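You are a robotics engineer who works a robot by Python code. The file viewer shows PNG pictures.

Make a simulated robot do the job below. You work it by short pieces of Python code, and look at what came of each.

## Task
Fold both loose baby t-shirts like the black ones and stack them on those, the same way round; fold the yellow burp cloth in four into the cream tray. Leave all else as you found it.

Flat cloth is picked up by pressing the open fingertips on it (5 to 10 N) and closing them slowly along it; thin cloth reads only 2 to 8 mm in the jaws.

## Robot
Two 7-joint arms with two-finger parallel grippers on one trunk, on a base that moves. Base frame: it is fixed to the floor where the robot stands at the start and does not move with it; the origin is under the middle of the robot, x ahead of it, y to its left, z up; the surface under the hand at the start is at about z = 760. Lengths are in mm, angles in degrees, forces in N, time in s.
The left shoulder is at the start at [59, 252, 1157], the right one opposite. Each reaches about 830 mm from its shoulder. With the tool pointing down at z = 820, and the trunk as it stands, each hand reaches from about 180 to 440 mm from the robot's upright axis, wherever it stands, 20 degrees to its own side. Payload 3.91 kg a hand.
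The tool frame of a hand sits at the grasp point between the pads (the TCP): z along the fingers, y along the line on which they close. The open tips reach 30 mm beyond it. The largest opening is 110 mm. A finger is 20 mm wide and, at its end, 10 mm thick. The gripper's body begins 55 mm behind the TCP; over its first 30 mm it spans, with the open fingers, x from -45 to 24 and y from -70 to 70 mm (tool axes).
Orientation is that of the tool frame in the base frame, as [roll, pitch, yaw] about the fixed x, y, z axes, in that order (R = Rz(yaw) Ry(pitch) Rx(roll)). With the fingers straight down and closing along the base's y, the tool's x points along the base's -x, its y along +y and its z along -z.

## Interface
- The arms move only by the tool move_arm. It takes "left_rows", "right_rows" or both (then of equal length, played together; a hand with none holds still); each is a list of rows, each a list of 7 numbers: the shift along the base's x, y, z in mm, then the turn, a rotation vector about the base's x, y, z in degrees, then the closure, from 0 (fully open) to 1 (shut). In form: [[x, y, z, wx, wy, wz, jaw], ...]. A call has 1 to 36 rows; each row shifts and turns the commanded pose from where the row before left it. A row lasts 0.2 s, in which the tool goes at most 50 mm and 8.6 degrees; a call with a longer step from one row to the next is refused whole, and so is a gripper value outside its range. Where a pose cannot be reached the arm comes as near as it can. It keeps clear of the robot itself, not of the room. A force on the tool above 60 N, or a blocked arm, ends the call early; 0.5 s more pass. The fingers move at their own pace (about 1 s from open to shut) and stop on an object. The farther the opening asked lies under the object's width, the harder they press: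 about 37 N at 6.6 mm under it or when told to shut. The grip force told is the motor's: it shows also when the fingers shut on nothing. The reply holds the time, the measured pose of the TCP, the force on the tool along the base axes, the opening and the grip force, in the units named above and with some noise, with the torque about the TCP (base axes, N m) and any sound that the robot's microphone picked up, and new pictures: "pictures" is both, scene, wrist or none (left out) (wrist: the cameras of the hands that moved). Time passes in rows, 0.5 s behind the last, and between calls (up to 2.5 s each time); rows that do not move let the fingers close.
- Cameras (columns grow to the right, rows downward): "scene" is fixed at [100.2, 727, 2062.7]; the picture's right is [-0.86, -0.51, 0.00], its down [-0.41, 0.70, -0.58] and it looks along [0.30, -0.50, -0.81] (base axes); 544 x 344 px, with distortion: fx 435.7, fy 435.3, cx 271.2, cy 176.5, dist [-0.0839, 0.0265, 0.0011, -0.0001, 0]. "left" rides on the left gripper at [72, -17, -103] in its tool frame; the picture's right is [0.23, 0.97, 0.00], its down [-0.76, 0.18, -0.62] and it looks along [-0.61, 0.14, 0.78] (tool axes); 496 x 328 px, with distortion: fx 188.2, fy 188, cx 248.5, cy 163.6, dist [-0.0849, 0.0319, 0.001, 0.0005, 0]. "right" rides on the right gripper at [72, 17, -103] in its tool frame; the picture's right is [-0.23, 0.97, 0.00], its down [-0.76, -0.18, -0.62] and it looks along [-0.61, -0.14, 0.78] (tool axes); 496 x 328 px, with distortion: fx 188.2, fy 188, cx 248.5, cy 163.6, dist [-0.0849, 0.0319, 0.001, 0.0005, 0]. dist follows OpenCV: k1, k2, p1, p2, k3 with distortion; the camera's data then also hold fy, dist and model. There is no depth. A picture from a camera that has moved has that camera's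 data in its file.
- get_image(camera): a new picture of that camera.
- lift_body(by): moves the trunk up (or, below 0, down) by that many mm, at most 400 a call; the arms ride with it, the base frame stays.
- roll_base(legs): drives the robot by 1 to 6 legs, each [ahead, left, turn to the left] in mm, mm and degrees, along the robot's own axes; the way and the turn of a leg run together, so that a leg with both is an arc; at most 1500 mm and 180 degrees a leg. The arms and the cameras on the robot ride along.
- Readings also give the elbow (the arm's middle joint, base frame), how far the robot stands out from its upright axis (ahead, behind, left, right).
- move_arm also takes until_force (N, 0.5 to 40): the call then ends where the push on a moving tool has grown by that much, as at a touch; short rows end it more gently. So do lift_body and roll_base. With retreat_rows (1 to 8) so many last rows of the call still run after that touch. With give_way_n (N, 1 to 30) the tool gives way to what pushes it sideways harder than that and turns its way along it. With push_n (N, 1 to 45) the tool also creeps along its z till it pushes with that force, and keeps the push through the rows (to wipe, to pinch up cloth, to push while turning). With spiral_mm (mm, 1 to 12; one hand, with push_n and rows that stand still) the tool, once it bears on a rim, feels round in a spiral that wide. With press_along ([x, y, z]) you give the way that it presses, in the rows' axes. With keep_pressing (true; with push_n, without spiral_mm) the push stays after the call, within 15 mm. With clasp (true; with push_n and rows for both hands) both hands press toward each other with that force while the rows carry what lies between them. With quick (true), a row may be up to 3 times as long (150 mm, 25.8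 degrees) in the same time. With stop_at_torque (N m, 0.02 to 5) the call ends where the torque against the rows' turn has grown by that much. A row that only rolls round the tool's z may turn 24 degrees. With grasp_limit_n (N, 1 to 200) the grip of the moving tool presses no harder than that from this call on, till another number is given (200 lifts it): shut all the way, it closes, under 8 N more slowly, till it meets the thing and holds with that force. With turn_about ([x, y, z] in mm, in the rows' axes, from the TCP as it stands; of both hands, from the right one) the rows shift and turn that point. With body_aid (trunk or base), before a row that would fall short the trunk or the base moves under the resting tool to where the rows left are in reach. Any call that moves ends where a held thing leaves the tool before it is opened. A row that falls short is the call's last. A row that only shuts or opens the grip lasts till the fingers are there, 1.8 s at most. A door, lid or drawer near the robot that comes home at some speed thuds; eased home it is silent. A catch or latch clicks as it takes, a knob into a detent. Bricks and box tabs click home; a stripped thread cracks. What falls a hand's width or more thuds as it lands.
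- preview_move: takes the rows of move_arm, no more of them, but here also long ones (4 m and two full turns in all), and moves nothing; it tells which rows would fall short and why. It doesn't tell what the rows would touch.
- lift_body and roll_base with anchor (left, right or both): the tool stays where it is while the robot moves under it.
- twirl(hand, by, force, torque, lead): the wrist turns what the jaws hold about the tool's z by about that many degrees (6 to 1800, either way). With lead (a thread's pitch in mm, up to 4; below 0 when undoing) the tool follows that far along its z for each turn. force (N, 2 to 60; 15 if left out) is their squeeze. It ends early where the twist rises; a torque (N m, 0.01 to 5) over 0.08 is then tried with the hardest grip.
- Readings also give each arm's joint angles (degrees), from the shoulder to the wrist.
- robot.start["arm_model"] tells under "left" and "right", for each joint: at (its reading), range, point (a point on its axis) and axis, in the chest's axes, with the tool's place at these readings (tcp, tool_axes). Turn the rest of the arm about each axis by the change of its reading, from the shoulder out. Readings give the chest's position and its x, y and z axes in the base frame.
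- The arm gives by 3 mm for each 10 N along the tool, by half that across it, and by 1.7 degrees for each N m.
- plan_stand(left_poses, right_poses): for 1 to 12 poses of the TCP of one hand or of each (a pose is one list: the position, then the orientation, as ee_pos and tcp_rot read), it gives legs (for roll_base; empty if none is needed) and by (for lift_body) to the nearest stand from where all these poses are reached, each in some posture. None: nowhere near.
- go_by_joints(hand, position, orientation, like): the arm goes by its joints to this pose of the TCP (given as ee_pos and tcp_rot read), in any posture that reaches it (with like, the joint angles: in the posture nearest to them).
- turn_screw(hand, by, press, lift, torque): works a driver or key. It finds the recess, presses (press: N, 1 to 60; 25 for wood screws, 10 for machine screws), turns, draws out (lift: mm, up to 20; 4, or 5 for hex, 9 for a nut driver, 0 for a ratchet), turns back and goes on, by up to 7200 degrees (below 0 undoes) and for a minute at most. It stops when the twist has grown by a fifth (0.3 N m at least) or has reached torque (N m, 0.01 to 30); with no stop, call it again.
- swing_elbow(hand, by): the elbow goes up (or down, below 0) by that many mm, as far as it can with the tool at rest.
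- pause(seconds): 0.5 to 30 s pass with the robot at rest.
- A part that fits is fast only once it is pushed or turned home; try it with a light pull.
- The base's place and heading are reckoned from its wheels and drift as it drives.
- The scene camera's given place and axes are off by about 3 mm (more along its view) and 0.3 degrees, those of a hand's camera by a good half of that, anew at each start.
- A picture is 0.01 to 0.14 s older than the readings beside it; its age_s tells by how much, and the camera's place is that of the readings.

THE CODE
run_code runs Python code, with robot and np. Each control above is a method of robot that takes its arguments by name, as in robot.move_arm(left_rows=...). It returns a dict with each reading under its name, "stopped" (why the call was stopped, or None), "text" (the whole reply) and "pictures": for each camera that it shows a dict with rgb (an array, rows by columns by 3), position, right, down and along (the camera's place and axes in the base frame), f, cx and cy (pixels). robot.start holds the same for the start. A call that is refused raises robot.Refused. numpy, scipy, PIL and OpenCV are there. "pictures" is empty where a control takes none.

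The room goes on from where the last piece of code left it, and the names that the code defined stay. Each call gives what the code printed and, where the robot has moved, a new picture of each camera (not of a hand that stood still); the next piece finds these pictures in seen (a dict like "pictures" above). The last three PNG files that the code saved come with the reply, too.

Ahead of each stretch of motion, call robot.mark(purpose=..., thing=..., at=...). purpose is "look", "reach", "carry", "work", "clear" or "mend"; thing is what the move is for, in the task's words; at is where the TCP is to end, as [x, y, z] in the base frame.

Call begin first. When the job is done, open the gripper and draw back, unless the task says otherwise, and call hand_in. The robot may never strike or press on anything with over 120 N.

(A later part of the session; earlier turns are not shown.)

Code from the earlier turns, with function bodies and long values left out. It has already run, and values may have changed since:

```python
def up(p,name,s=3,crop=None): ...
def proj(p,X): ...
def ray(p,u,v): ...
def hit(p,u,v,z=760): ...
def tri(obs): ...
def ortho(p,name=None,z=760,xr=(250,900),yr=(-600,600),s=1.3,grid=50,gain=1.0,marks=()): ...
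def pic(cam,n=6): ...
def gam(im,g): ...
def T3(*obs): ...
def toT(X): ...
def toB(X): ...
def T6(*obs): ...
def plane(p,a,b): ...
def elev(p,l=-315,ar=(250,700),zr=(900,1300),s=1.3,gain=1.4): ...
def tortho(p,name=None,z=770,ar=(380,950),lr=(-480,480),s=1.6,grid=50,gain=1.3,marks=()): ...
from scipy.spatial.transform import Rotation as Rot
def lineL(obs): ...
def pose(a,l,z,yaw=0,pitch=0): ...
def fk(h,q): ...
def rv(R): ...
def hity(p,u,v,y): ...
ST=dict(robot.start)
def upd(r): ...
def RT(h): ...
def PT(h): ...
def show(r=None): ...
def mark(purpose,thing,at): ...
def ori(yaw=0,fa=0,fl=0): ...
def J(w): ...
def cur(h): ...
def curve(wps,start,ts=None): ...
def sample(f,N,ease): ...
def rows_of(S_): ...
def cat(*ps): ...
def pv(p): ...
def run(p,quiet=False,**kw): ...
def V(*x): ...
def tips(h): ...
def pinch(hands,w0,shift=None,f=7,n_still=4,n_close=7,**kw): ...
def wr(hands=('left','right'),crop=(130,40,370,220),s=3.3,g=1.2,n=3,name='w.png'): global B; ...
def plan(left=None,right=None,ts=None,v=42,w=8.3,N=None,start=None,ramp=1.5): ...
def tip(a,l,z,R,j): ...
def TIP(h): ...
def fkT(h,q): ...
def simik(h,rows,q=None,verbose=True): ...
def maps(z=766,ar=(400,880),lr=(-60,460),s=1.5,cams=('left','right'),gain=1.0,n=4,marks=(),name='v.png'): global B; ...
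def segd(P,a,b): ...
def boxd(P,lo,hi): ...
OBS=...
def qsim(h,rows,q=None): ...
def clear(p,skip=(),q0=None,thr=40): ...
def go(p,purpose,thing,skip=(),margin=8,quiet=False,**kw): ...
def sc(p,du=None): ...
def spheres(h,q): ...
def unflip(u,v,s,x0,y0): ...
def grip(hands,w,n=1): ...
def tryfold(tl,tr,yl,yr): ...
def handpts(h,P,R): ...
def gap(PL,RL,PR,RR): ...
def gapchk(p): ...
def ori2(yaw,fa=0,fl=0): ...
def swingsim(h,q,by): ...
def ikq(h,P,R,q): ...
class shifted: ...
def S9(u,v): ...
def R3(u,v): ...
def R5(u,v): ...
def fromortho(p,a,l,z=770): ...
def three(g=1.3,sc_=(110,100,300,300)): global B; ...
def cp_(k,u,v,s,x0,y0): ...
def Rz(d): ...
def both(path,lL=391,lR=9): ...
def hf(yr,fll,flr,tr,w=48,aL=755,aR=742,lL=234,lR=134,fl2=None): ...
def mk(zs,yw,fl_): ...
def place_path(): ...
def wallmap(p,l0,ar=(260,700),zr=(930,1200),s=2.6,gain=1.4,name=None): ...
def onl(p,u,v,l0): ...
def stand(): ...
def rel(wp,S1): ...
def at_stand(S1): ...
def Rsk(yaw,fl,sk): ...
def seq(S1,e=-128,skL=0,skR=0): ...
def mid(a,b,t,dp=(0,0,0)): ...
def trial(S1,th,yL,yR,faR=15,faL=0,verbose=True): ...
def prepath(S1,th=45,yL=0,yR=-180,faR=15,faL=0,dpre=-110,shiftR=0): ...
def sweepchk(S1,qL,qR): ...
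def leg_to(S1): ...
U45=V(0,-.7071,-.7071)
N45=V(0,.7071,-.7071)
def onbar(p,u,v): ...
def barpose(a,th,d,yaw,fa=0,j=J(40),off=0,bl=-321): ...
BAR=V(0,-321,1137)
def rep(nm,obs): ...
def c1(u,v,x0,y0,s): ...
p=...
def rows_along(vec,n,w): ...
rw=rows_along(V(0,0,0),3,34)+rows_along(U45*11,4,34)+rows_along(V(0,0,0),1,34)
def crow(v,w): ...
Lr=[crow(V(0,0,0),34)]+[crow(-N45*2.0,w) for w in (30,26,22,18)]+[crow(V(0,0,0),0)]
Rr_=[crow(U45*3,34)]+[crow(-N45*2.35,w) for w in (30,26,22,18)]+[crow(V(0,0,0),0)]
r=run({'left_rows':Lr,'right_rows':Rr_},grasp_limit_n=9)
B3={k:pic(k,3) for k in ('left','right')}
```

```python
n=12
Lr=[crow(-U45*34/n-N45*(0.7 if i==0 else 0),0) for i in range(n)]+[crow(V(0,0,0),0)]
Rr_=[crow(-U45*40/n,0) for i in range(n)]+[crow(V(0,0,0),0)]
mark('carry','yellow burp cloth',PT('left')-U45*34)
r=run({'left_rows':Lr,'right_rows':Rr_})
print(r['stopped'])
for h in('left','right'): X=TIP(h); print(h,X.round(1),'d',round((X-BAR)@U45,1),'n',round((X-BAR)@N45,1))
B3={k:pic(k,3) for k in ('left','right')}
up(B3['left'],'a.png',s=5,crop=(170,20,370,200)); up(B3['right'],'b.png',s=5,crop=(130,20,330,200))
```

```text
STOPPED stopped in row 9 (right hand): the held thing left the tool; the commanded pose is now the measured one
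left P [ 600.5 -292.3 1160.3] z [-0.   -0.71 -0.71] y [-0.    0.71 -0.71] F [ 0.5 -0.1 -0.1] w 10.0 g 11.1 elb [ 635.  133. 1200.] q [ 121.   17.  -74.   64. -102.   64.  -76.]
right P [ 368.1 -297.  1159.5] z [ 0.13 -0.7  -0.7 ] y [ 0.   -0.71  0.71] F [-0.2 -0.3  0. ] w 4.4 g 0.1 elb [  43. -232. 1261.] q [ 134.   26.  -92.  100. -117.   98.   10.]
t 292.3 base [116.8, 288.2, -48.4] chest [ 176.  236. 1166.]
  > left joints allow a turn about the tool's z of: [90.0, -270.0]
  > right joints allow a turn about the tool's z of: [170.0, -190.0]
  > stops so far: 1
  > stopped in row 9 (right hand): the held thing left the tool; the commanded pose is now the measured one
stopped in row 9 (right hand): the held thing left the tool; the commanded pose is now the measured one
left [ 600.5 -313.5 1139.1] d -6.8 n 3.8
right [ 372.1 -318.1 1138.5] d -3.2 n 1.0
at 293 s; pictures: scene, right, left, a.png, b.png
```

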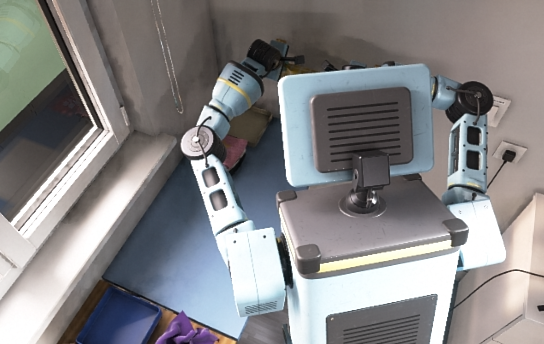

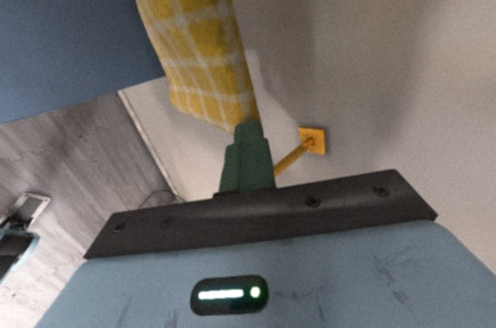

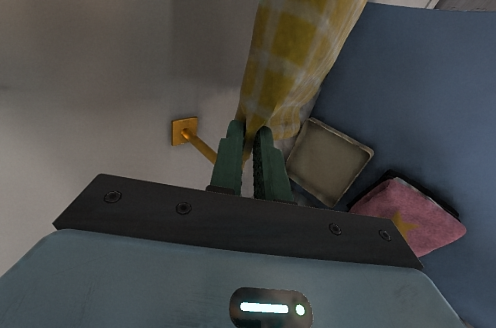

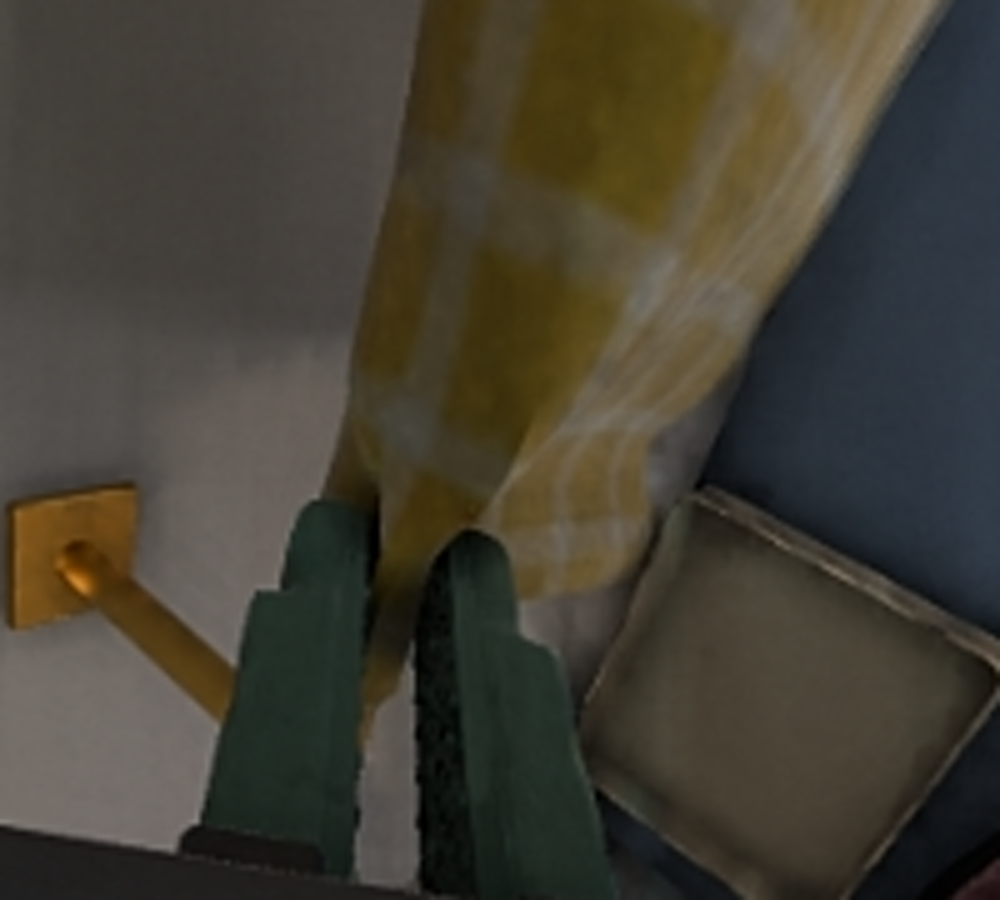

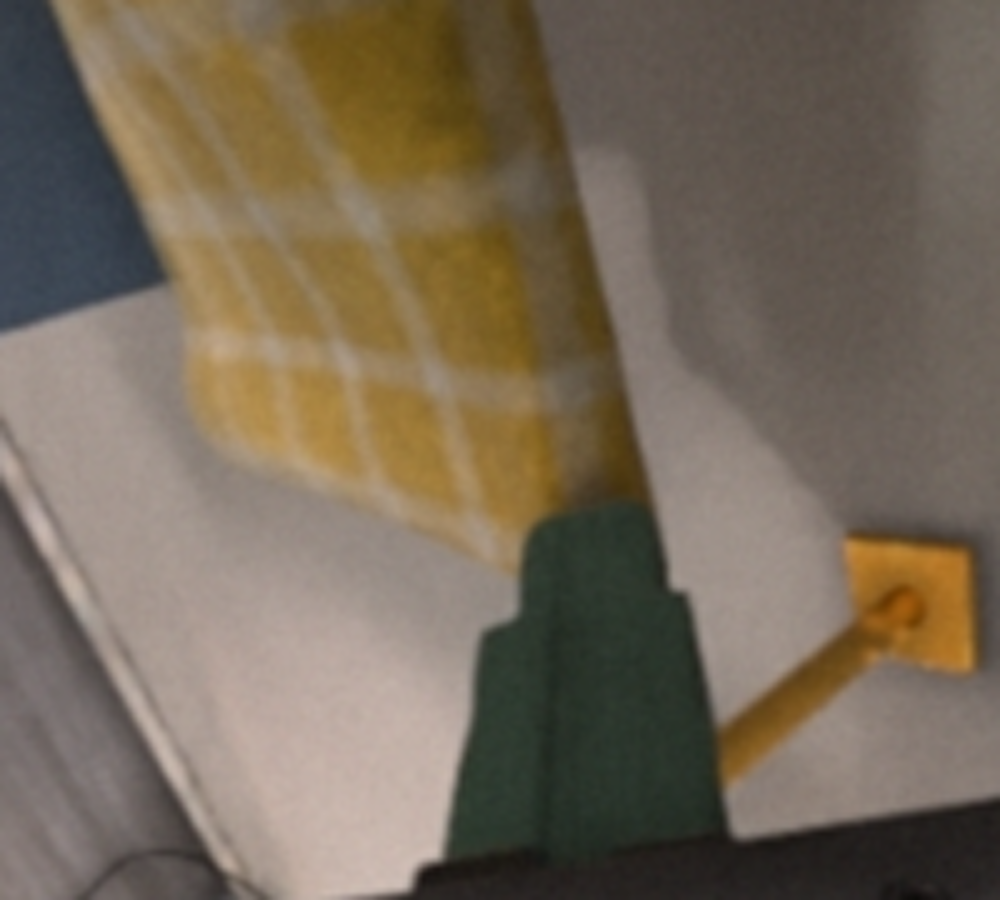

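```python
mark('work','yellow burp cloth, grip top fold',PT('left'))
r=run({'left_rows':[crow(V(0,0,0),0)]*3},grasp_limit_n=25)
up(pic('left',3),'a.png',s=5,crop=(170,20,370,200))
```

```text
left P [ 600.2 -292.3 1160.8] z [-0.   -0.71 -0.71] y [-0.    0.71 -0.71] F [0.2 1.  0.7] w 2.6 g 35.5 elb [ 635.  134. 1200.] q [ 121.   17.  -74.   64. -102.   64.  -76.]
right P [ 368.1 -296.9 1159.4] z [ 0.13 -0.7  -0.7 ] y [ 0.   -0.7   0.71] F [-0.4 -0.4 -0.1] w 0.0 g 18.3 elb [  43. -232. 1261.] q [ 134.   26.  -92.  100. -117.   98.   10.]
t 294.1 base [116.8, 288.2, -48.4] chest [ 176.  236. 1166.]
  > left joints allow a turn about the tool's z of: [90.0, -270.0]
  > stops so far: 1
at 295 s; pictures: scene, left, a.png
```

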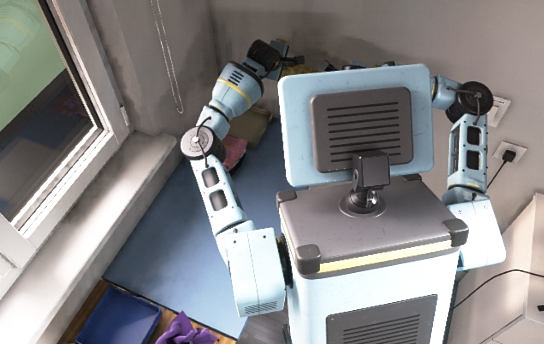

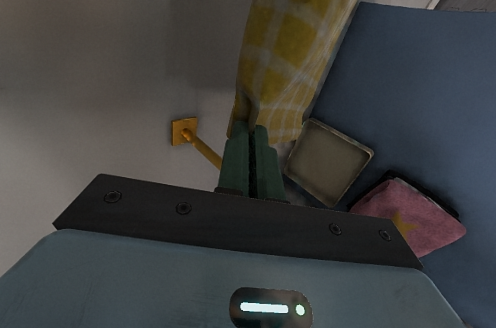

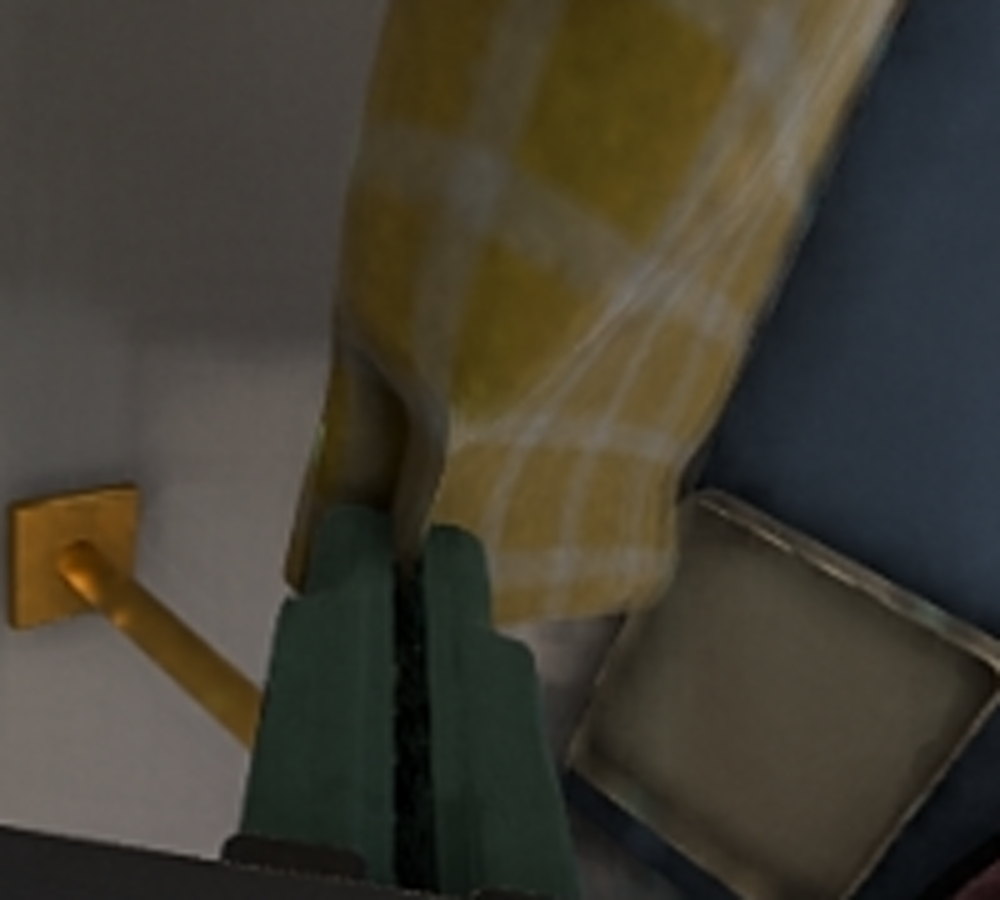

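```python
mark('mend','yellow burp cloth, right grip',PT('right')+U45*28)
rows=[crow(N45*1.6,28),crow(V(0,0,0),28)]+[crow(U45*7,28)]*4+[crow(V(0,0,0),20),crow(V(0,0,0),0)]
r=run({'right_rows':rows},grasp_limit_n=14)
X=TIP('right'); print('d',round((X-BAR)@U45,1),'n',round((X-BAR)@N45,1))
up(pic('right',3),'a.png',s=5,crop=(150,40,330,200))
if ST['right_opening' if 'right_opening' in ST else [k for k in ST if 'right' in k and 'open' in k][0]]>14 and not r['stopped']:
    r=run({'right_rows':[crow(-U45*3.2,0)]*6})
    X=TIP('right'); print('d',round((X-BAR)@U45,1),'n',round((X-BAR)@N45,1))
    up(pic('right',3),'b.png',s=5,crop=(150,40,330,200))
```

```text
left P [ 600.1 -291.9 1160.1] z [-0.   -0.71 -0.71] y [-0.    0.71 -0.71] F [0.2 1.  0.8] w 2.6 g 22.5 elb [ 636.  134. 1199.] q [ 121.   17.  -74.   64. -102.   64.  -76.]
right P [ 368.  -315.3 1139. ] z [ 0.14 -0.71 -0.69] y [ 0.   -0.7   0.71] F [ 0.1 -1.3  2.9] w 18.9 g 10.9 elb [  39. -236. 1249.] q [ 132.   27.  -93.   99. -120.   95.    9.]
t 297.5 base [116.8, 288.2, -48.4] chest [ 176.  236. 1166.]
  > right joints allow a turn about the tool's z of: [180.0, -190.0]
  > stops so far: 1
d 24.3 n 2.3
Traceback (most recent call last):
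  File "code146", line 6, in <module>
    if ST['right_opening' if 'right_opening' in ST else [k for k in ST if 'right' in k and 'open' in k][0]]>14 and not r['stopped']:
                                                        ~~~~~~~~~~~~~~~~~~~~~~~~~~~~~~~~~~~~~~~~~~~~~~~^^^
IndexError: list index out of range
at 298 s; pictures: scene, right, a.png
```

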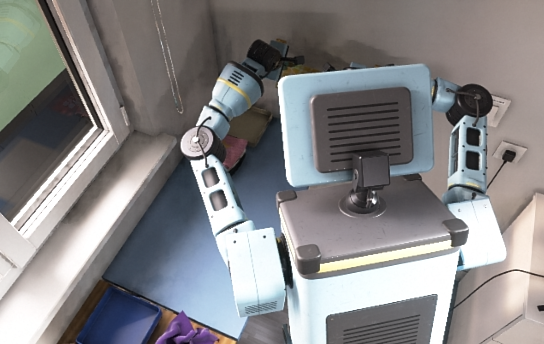

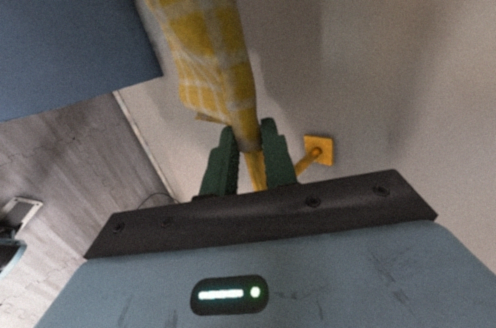

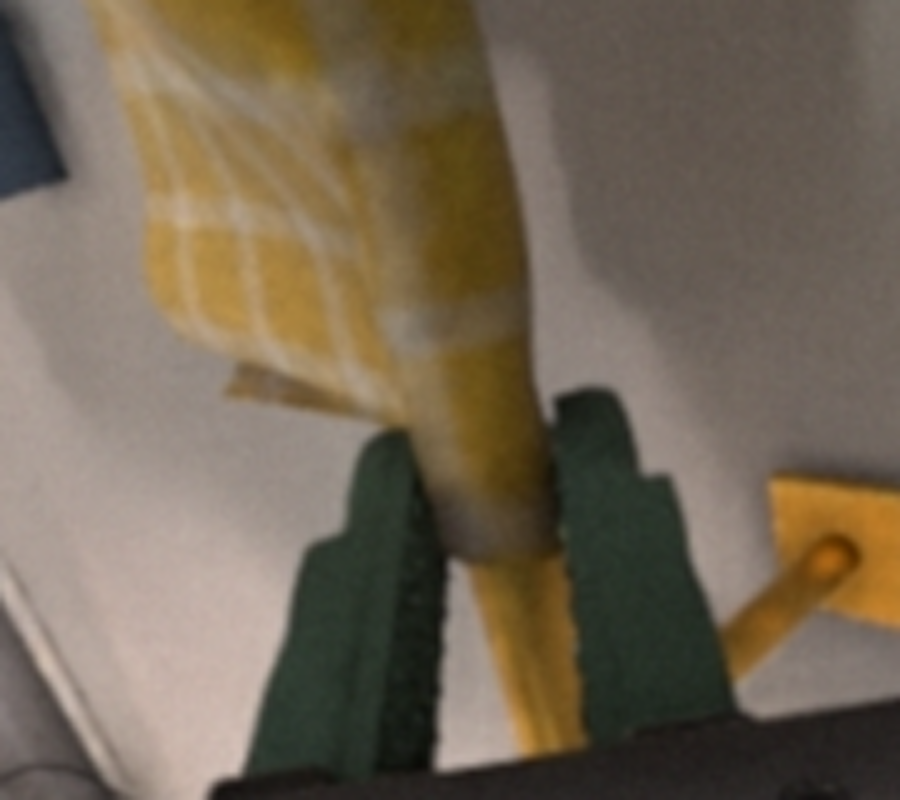

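```python
print([k for k in ST if 'right' in k])
P_=pic('right',5)
def onb(p,u,v,dd):
    o,d=ray(p,u,v); o=toT(o); d=toT(d); X=o+d*((BAR+U45*dd-o)@U45)/(d@U45); return round(X[0],1),round((X-BAR)@N45,1)
print('edge',onb(P_,*c1(505,563,150,40,5),0),'line',onb(P_,*c1(460,500,150,40,5),3),'cross2',onb(P_,*c1(410,328,150,40,5),3))
for dd in(0,8):
    print(dd,[((proj(P_,toB(V(a,-321,1137)+U45*dd))-V(150,40,0)[:2])*5).round().tolist() for a in(360,370,380)])
X=TIP('right'); R=RT('right'); print('finger centre at bar',(X-R[:,2]*16).round(1))
up(P_,'a.png',s=5,crop=(150,0,330,200))
```

```text
['right_ee_pos', 'right_tcp_rot', 'right_force', 'right_wrist_torque', 'right_grip_width', 'right_gripper_force', 'right_joint angles', 'right_elbow', "right joints allow a turn about the tool's z of", 'the right forearm leant on something, up to 26 N', 'stopped in row 12 (right hand)', 'right_mean force', 'stopped in row 9 (right hand)']
edge (np.float64(365.7), np.float64(1.1)) line (np.float64(375.2), np.float64(5.5)) cross2 (np.float64(399.8), np.float64(6.2))
0 [[521.0, 596.0], [506.0, 535.0], [491.0, 469.0]]
8 [[521.0, 570.0], [507.0, 511.0], [492.0, 448.0]]
finger centre at bar [ 369.9 -325.2 1129.3]
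at 298 s; pictures: a.png
```

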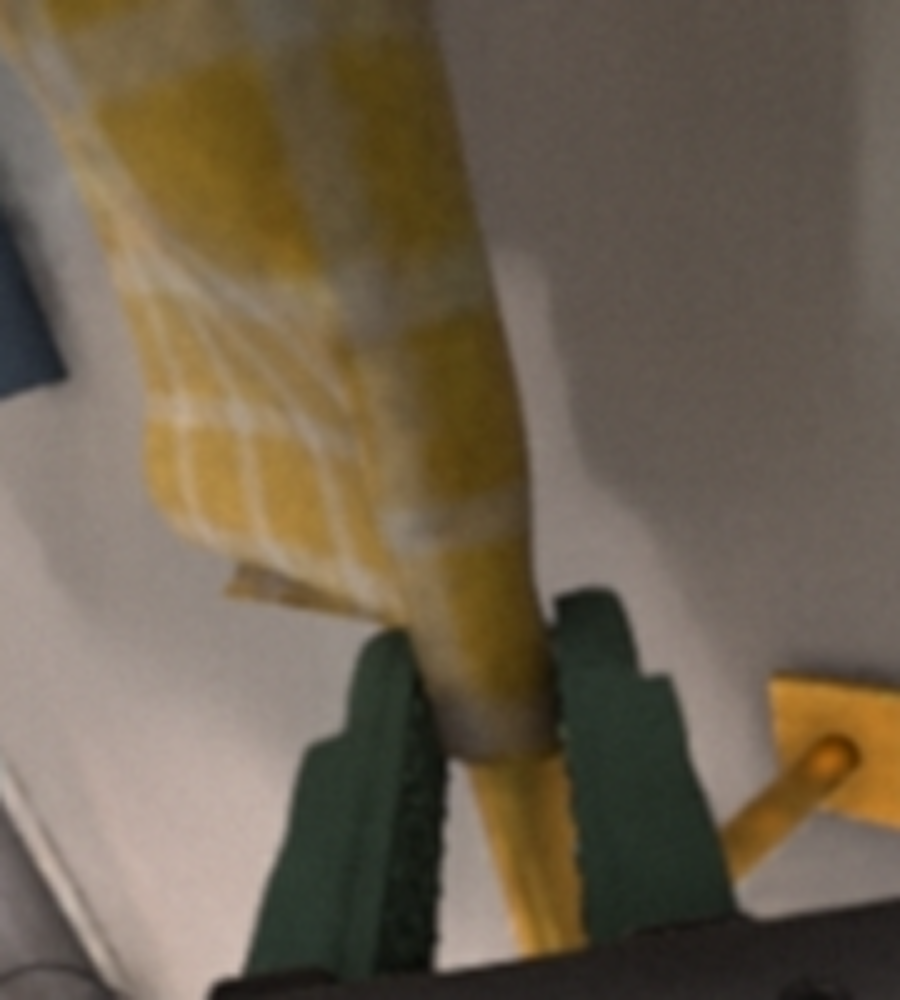

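```python
mark('mend','yellow burp cloth, right grip',PT('right')+V(9,0,0))
r=run({'right_rows':[crow(N45*3,32),crow(V(0,0,0),32),crow(V(5,0,0)-U45*5+N45*1,32),crow(V(4,0,0)-U45*5+N45*1,32)]},quiet=True)
rw=rows_along(V(0,0,0),2,32)+rows_along(U45*11,4,32)
r=run({'right_rows':rw},push_n=3,press_along=[float(x) for x in toB(N45)])
X=TIP('right'); nn=(X-BAR)@N45; print('d',round((X-BAR)@U45,1),'n',round(nn,1))
sh=nn-2.5+0.8
r=run({'right_rows':[crow(-N45*sh/3,w) for w in (28,24,20)]+[crow(V(0,0,0),0)]},grasp_limit_n=14)
X=TIP('right'); print('d',round((X-BAR)@U45,1),'n',round((X-BAR)@N45,1))
up(pic('right',3),'a.png',s=5,crop=(150,0,330,200))
```

```text
left P [ 600.2 -291.8 1160.1] z [-0.   -0.71 -0.71] y [-0.    0.71 -0.71] F [0.5 0.8 0.4] w 2.6 g 22.9 elb [ 636.  134. 1199.] q [ 121.   17.  -74.   64. -102.   64.  -76.]
right P [ 377.  -311.2 1134. ] z [ 0.14 -0.7  -0.7 ] y [ 0.   -0.7   0.71] F [-0.2 -1.8  2.5] w 32.2 g 1.5 elb [  48. -236. 1246.] q [ 132.   26.  -93.   98. -120.   95.   10.]
t 300.8 base [116.8, 288.2, -48.4] chest [ 176.  236. 1166.]
  > right joints allow a turn about the tool's z of: [180.0, -190.0]
  > stops so far: 1
d 24.9 n 8.9
left P [ 600.3 -292.  1160.1] z [-0.   -0.71 -0.71] y [-0.    0.71 -0.71] F [0.3 1.  0.4] w 2.6 g 22.6 elb [ 636.  134. 1199.] q [ 121.   17.  -74.   64. -102.   64.  -76.]
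right P [ 377.4 -315.5 1138.1] z [ 0.13 -0.71 -0.7 ] y [ 0.   -0.7   0.71] F [-0.1 -1.3  0.3] w 19.2 g 11.2 elb [  49. -235. 1248.] q [ 132.   26.  -93.   97. -120.   95.    9.]
t 302.8 base [116.8, 288.2, -48.4] chest [ 177.  236. 1166.]
  > right joints allow a turn about the tool's z of: [180.0, -190.0]
  > stops so far: 1
d 25.1 n 2.9
at 303 s; pictures: scene, right, a.png
```

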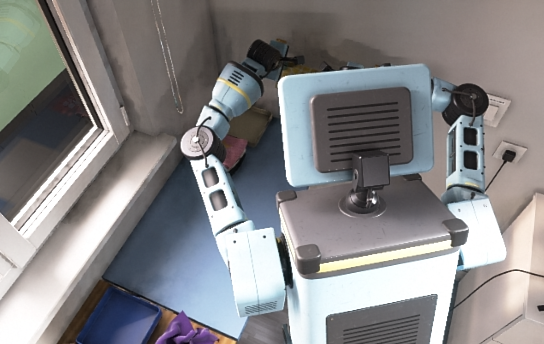

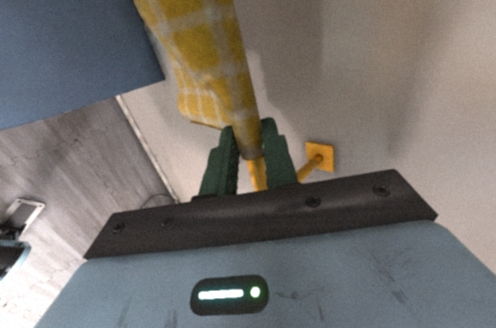

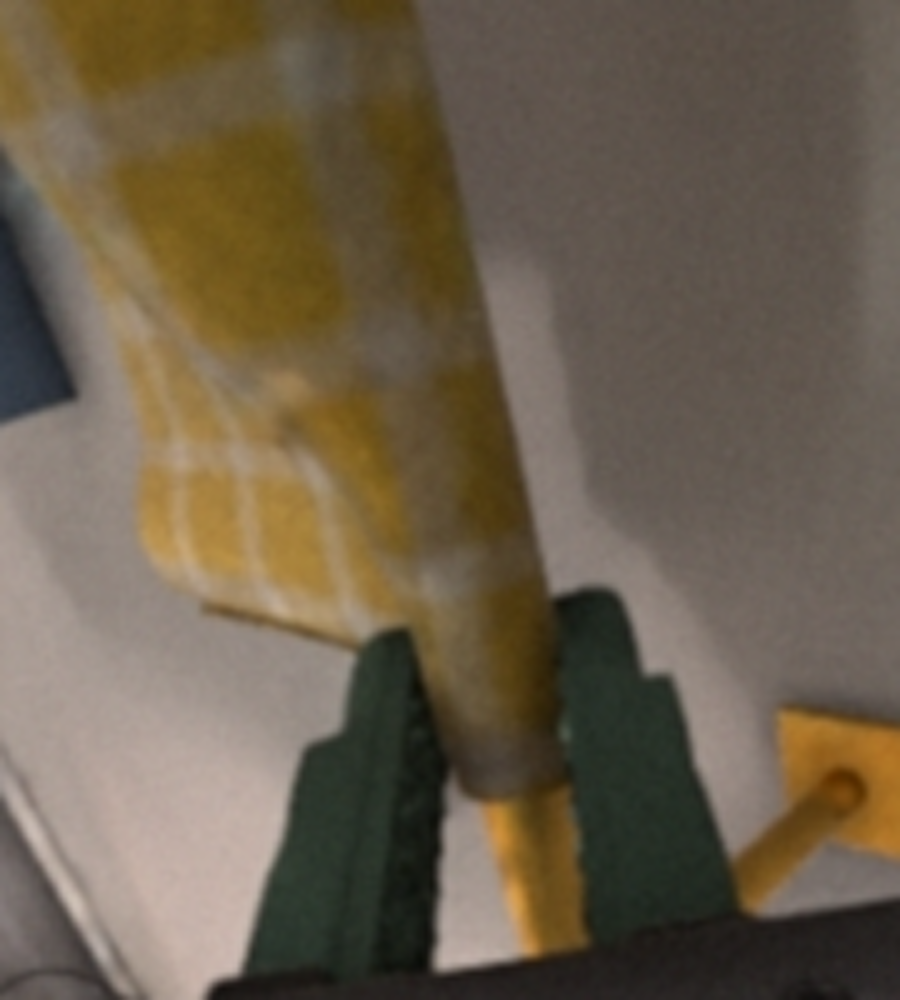

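```python
mark('mend','yellow burp cloth, right grip',PT('right')-U45*26)
r=run({'right_rows':[crow(-U45*3.6,0)]*4+[crow(-U45*2.4,0)]*3})
X=TIP('right'); print('d',round((X-BAR)@U45,1),'n',round((X-BAR)@N45,1))
up(pic('right',3),'a.png',s=5,crop=(150,0,330,200))
```

```text
left P [ 600.6 -292.1 1160.5] z [-0.   -0.71 -0.71] y [-0.    0.71 -0.71] F [0.4 1.  0.3] w 2.6 g 22.8 elb [ 635.  134. 1200.] q [ 121.   17.  -74.   64. -102.   64.  -76.]
right P [ 377.1 -300.5 1153. ] z [ 0.14 -0.7  -0.7 ] y [-0.   -0.71  0.71] F [ 0.1 -0.5  0.8] w 11.1 g 13.3 elb [  51. -232. 1256.] q [ 133.   25.  -92.   98. -118.   98.   10.]
t 304.7 base [116.8, 288.2, -48.4] chest [ 176.  236. 1166.]
  > right joints allow a turn about the tool's z of: [170.0, -190.0]
  > stops so far: 1
d 3.9 n 3.1
at 305 s; pictures: scene, right, a.png
```

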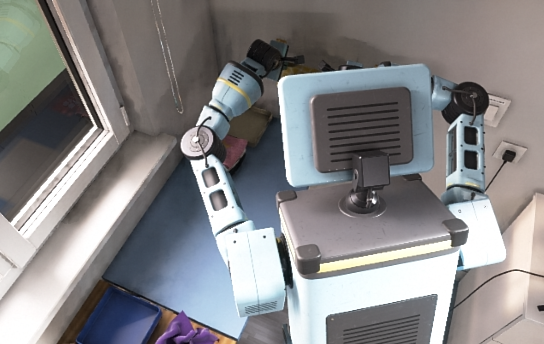

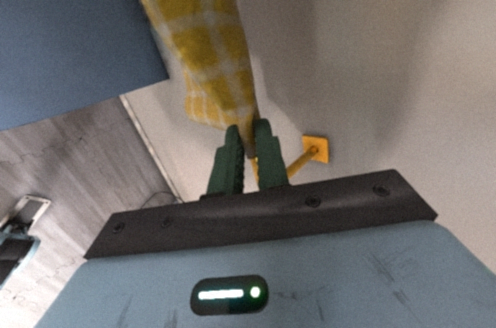

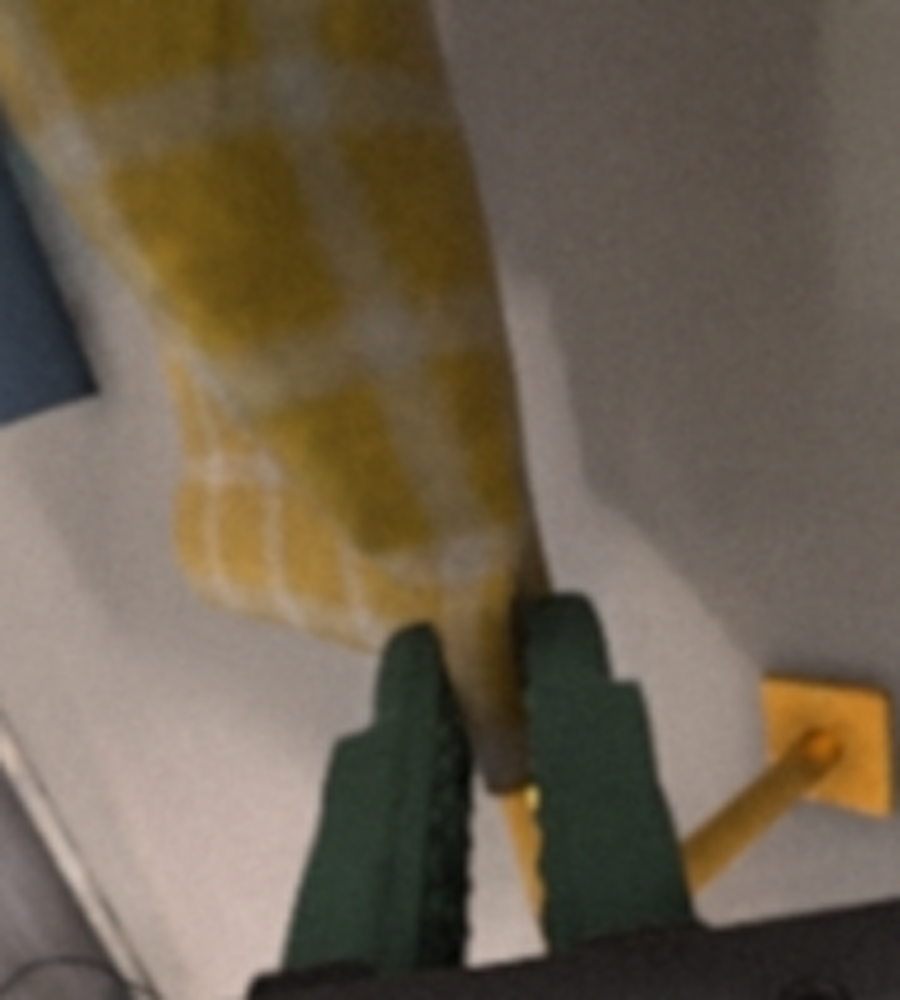

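```python
r=run({'right_rows':[crow(V(0,0,0),0)]*3,'left_rows':[crow(V(0,0,0),0)]*3},grasp_limit_n=200)
up(pic('right',3),'a.png',s=5,crop=(150,0,330,200))
```

```text
left P [ 600.6 -291.5 1160.9] z [-0.   -0.71 -0.71] y [-0.    0.71 -0.71] F [0.7 0.1 0. ] w 2.6 g 37.2 elb [ 636.  134. 1200.] q [ 121.   17.  -74.   64. -102.   64.  -76.]
right P [ 377.5 -299.  1154.7] z [ 0.13 -0.7  -0.7 ] y [ 0.   -0.7   0.71] F [-0.6  2.3  3.3] w 7.4 g 34.4 elb [  52. -232. 1257.] q [ 133.   25.  -92.   98. -118.   98.   10.]
t 306.1 base [116.8, 288.2, -48.4] chest [ 176.  236. 1166.]
  > left joints allow a turn about the tool's z of: [90.0, -270.0]
  > right joints allow a turn about the tool's z of: [170.0, -190.0]
  > stops so far: 1
at 307 s; pictures: scene, right, a.png
```

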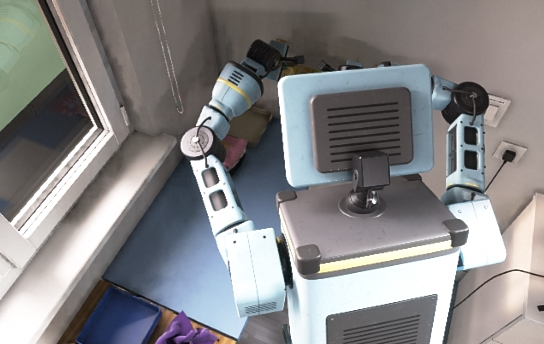

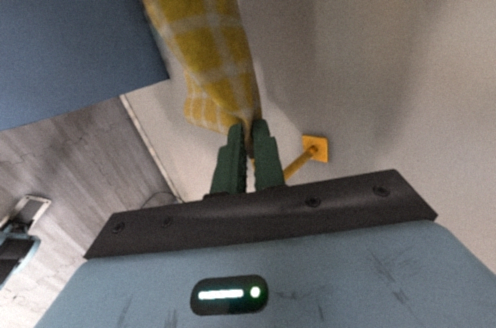

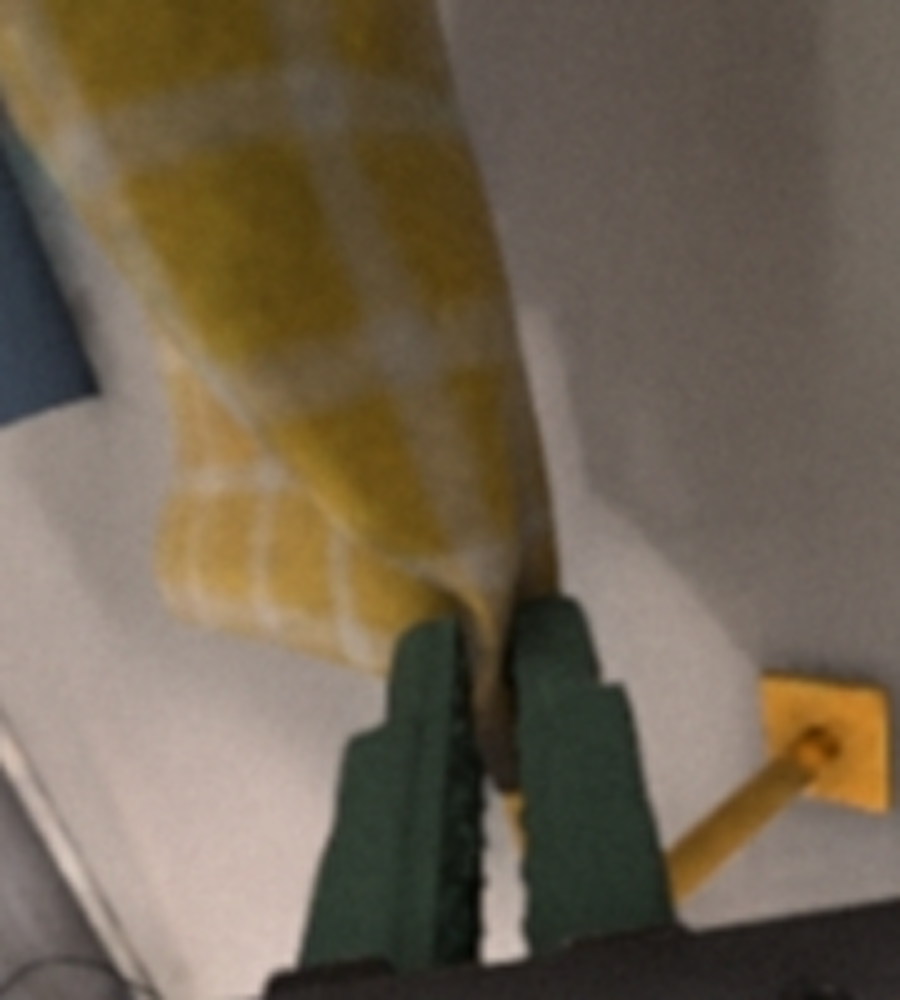

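```python
mark('carry','yellow burp cloth',PT('left')-U45*25)
Rr_=[crow(-U45*1.3,0)]*4+[crow(-U45*4,0),crow(-U45*8,0),crow(-U45*12,0)]
Lr=[crow(V(0,0,0),0)]*4+[crow(-U45*4,0),crow(-U45*8,0),crow(-U45*12,0)]
r=run({'right_rows':Rr_,'left_rows':Lr})
up(pic('left',2),'a.png',s=3.5,crop=(150,0,400,200)); up(pic('right',2),'b.png',s=3.5,crop=(100,0,350,200))
```

```text
left P [ 600.3 -275.  1177.3] z [-0.   -0.71 -0.71] y [-0.    0.71 -0.71] F [ 0.5  0.5 -0.2] w 2.6 g 36.6 elb [ 646.  146. 1206.] q [ 122.   20.  -74.   68. -102.   66.  -75.]
right P [ 376.9 -279.6 1173.7] z [ 0.13 -0.7  -0.7 ] y [-0.   -0.7   0.71] F [ 0.  -0.7 -0.2] w 3.0 g 17.2 elb [  56. -226. 1268.] q [ 135.   24.  -90.   99. -116.  101.   11.]
t 308.5 base [116.8, 288.2, -48.4] chest [ 176.  236. 1166.]
  > left joints allow a turn about the tool's z of: [90.0, -250.0]
  > right joints allow a turn about the tool's z of: [170.0, -190.0]
  > stops so far: 1
at 309 s; pictures: scene, right, left, a.png, b.png
```

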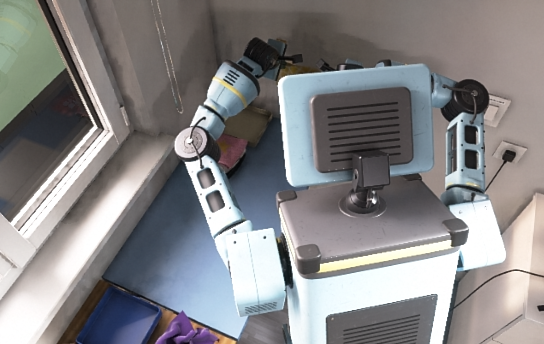

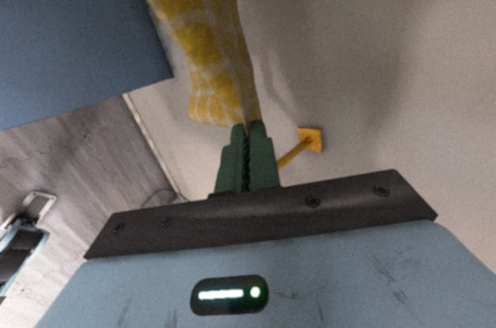

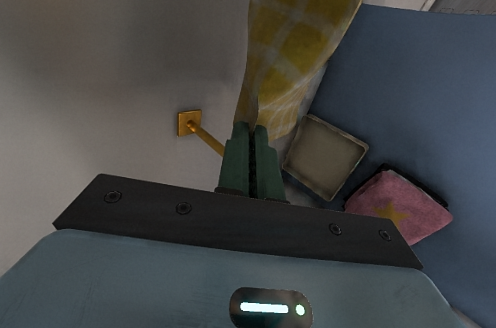

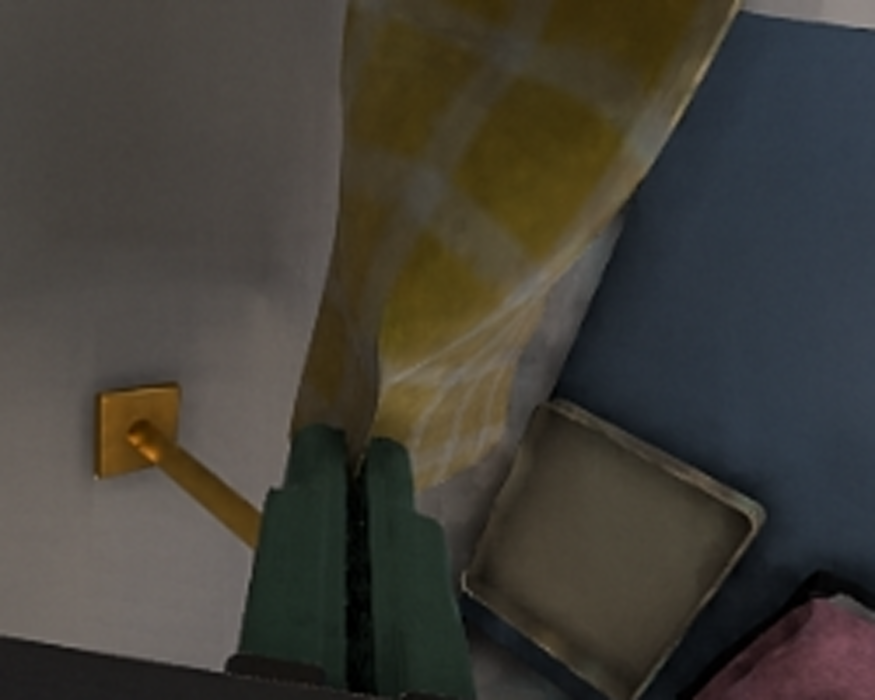

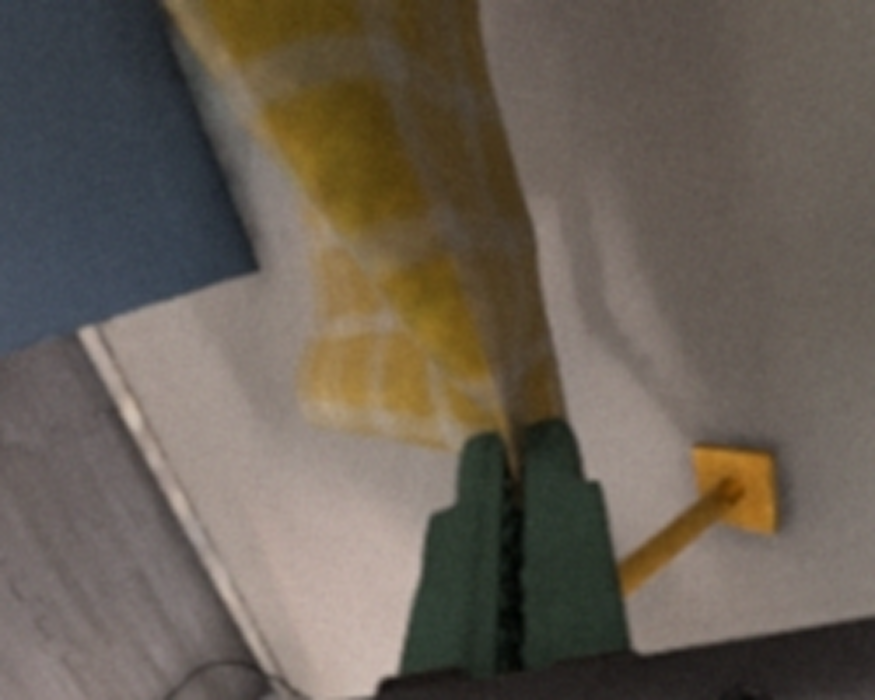

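```python
aL=TIP('left')[0]; aR=TIP('right')[0]; print(aL,aR)
def pairpose(l,z,th,da=0,faR=8):
    RL=Rot.from_rotvec([-th,0,0],degrees=True).as_matrix()@ori(0,0,0); RR=Rot.from_rotvec([-th,0,0],degrees=True).as_matrix()@ori(-180,faR,0)
    return tip(aL+da+1,l,z,RL,1),tip(aR+da-1,l,z,RR,1)
W=[pairpose(-272,1205,48,0),pairpose(-235,1235,52,10),pairpose(-185,1215,48,30),pairpose(-150,1160,42,50)]
p=plan(left=[w[0] for w in W],right=[w[1] for w in W],v=28); gapchk(p)
r=go(p,'carry','yellow burp cloth',skip=('cloth',))
if r:
    up(pic('left',1),'a.png',s=3,crop=(120,0,440,220)); up(pic('right',1),'b.png',s=3,crop=(60,0,380,220))
```

```text
600.2277687139567 380.9149667143936
  hand gap 37 row 1
10 rows: every row is in reach
  left {} elbow [ 714.  272. 1197.] q [121.  45. -70.  95. -96.  74. -72.]
  right {} elbow [ 146. -178. 1290.] q [ 137.    6.  -84.  100. -106.  111.   27.]
left P [ 650.6 -130.1 1182.3] z [ 0.   -0.67 -0.74] y [ 0.    0.74 -0.67] F [ 1.   0.2 -0.1] w 2.6 g 37.2 elb [ 714.  271. 1196.] q [121.  44. -70.  95. -96.  74. -72.]
right P [ 425.9 -130.4 1181.2] z [ 0.14 -0.66 -0.74] y [ 0.   -0.75  0.67] F [-0.1 -0.3  0.1] w 3.0 g 17.5 elb [ 134. -161. 1332.] q [146.   6. -94. 100. -98. 102.  29.]
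t 313.4 base [116.8, 288.2, -48.4] chest [ 176.  236. 1167.]
  > left joints allow a turn about the tool's z of: [100.0, -240.0]
  > right joints allow a turn about the tool's z of: [140.0, -200.0]
  > stops so far: 1
at 314 s; pictures: scene, right, left, a.png, b.png
```

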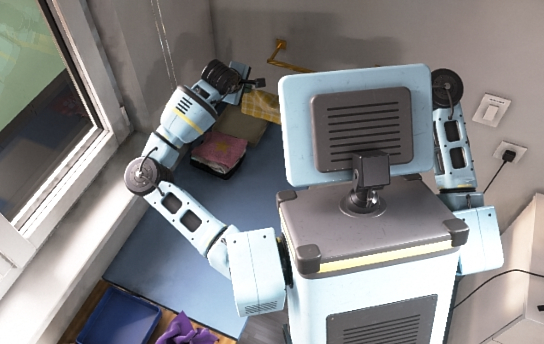

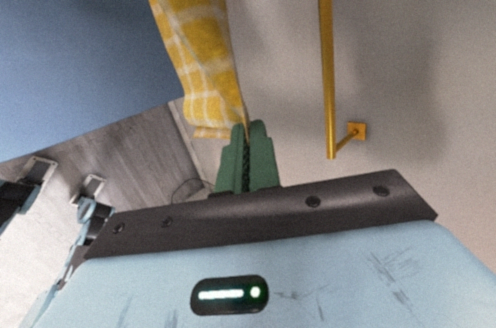

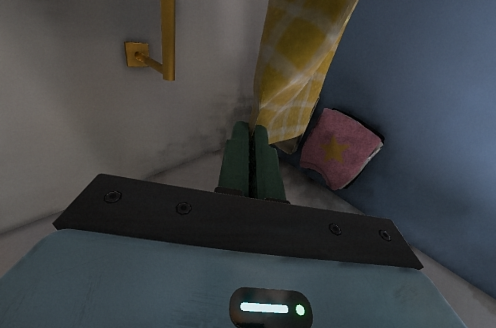

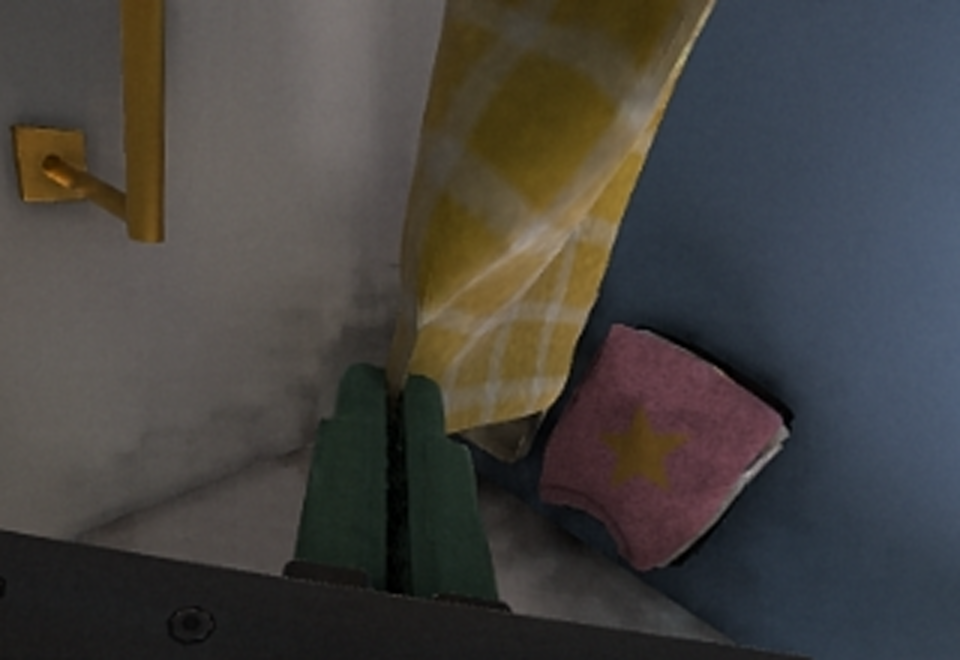

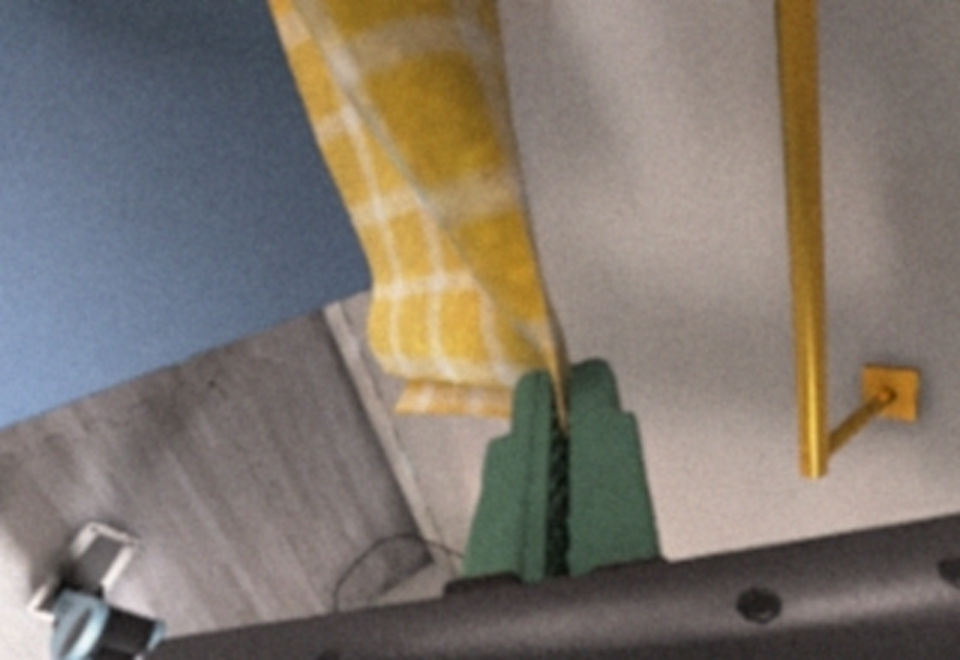

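```python
del OBS['cloth']
S2=(140,245,-5)
def lay_wps(aN=478,sp=221,l0=130):
    def pp(l,z,th,rot=0,ca=None):
        Rz_=Rot.from_euler('z',rot,degrees=True).as_matrix()
        RL=Rz_@Rot.from_rotvec([-th,0,0],degrees=True).as_matrix()@ori(0,0,0); RR=Rz_@Rot.from_rotvec([-th,0,0],degrees=True).as_matrix()@ori(-180,4,0)
        c=V(ca or aN+sp/2,l,z); d=Rz_@V(sp/2,0,0)
        return tip(*(c+d),RL,1),tip(*(c-d),RR,1)
    return [pp(215,1060,28,28,ca=640),pp(l0+15,940,16,6,ca=595),pp(l0+12,880,16)],[pp(l0+22,858,20),pp(l0+55,820,26),pp(l0+88,788,30),pp(l0+106,770,30)]
A_,B_=lay_wps()
a0,l0_,h0=stand()
W=A_+B_
p=plan(left=[rel(w[0],S2) for w in W],right=[rel(w[1],S2) for w in W],v=40); gapchk(p); pv(p)
qL=qsim('left',p['left_rows']); qR=qsim('right',p['right_rows']); print(qL[-1].round(),qR[-1].round())
print(leg_to(S2))
```

```text
hand gap 28 row 5
15 rows: every row is in reach
[  89.   26.  -84.   77.  -93.   56. -130.] [ 105.  -14. -118.   89.  -97.   95.  101.]
[0.8603740697692852, -29.753358904476887, 51.0]
at 314 s; pictures: scene
```

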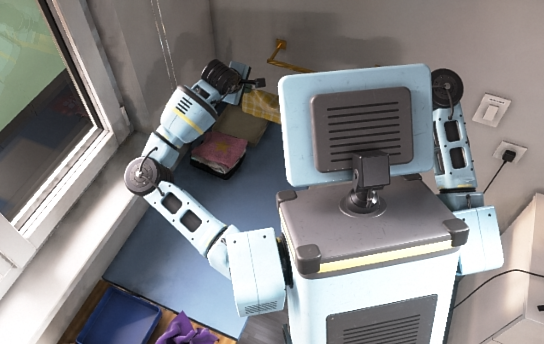

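```python
mark('carry','yellow burp cloth',V(780,380,1180))
r=upd(robot.roll_base(legs=[leg_to(S2)])); show(r); print(stand())
p=plan(left=[w[0] for w in A_],right=[w[1] for w in A_],v=36); gapchk(p)
r=go(p,'carry','yellow burp cloth',skip=('table',))
if r:
    upd(robot.pause(seconds=1.5))
    B={k:pic(k,2) for k in ('left','right','scene')}
    up(B['left'],'a.png',s=3,crop=(100,0,440,220)); up(B['right'],'b.png',s=3,crop=(60,0,400,220))
    print('table edge', [toT(hit(B['right'],u,v,759)).round() for u,v in [(150,150)]])
```

```text
left P [ 760.7  393.5 1182.4] z [ 0.53 -0.41 -0.74] y [-0.59  0.46 -0.67] F [ 0.3  0.7 -0.1] w 2.6 g 37.0 elb [ 482.  688. 1196.] q [121.  44. -70.  95. -96.  74. -72.]
right P [ 623.1  215.1 1181.6] z [ 0.61 -0.29 -0.74] y [ 0.59 -0.45  0.67] F [ 0.4 -0.4  0.2] w 3.0 g 16.9 elb [ 468.  -36. 1332.] q [146.   6. -94. 100. -98. 102.  29.]
t 317.3 base [106.1, 259.3, 4.1] chest [ 181.  241. 1167.]
  > stops so far: 1
(np.float64(139.46205081436042), np.float64(242.98978658094407), -3.5)
  hand gap 28 row 6
12 rows: every row is in reach
  left {} elbow [ 543.  468. 1104.] q [ 105.    5.  -86.   66.  -93.   74. -116.]
  right {} elbow [ 508.  -91. 1176.] q [ 119.   15. -107.  123.  -95.   91.  104.]
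left P [698.7 150.5 908.5] z [-0.   -0.27 -0.96] y [-0.    0.96 -0.27] F [ 0.1  0.8 -0.2] w 2.6 g 37.2 elb [ 543.  468. 1102.] q [ 104.    4.  -86.   66.  -94.   75. -116.]
right P [475.6 150.5 908. ] z [ 0.07 -0.28 -0.96] y [ 0.   -0.96  0.28] F [-0.  -0.2 -0.1] w 3.0 g 16.9 elb [ 506.  -77. 1213.] q [ 126.   13. -113.  123.  -91.   83.  104.]
t 320.5 base [106.1, 259.3, 4.1] chest [ 181.  242. 1167.]
  > left joints allow a turn about the tool's z of: [50.0, -290.0]
  > right joints allow a turn about the tool's z of: [70.0, -270.0]
  > stops so far: 1
table edge [array([444., 264., 759.])]
at 322 s; pictures: scene, right, left, a.png, b.png
```

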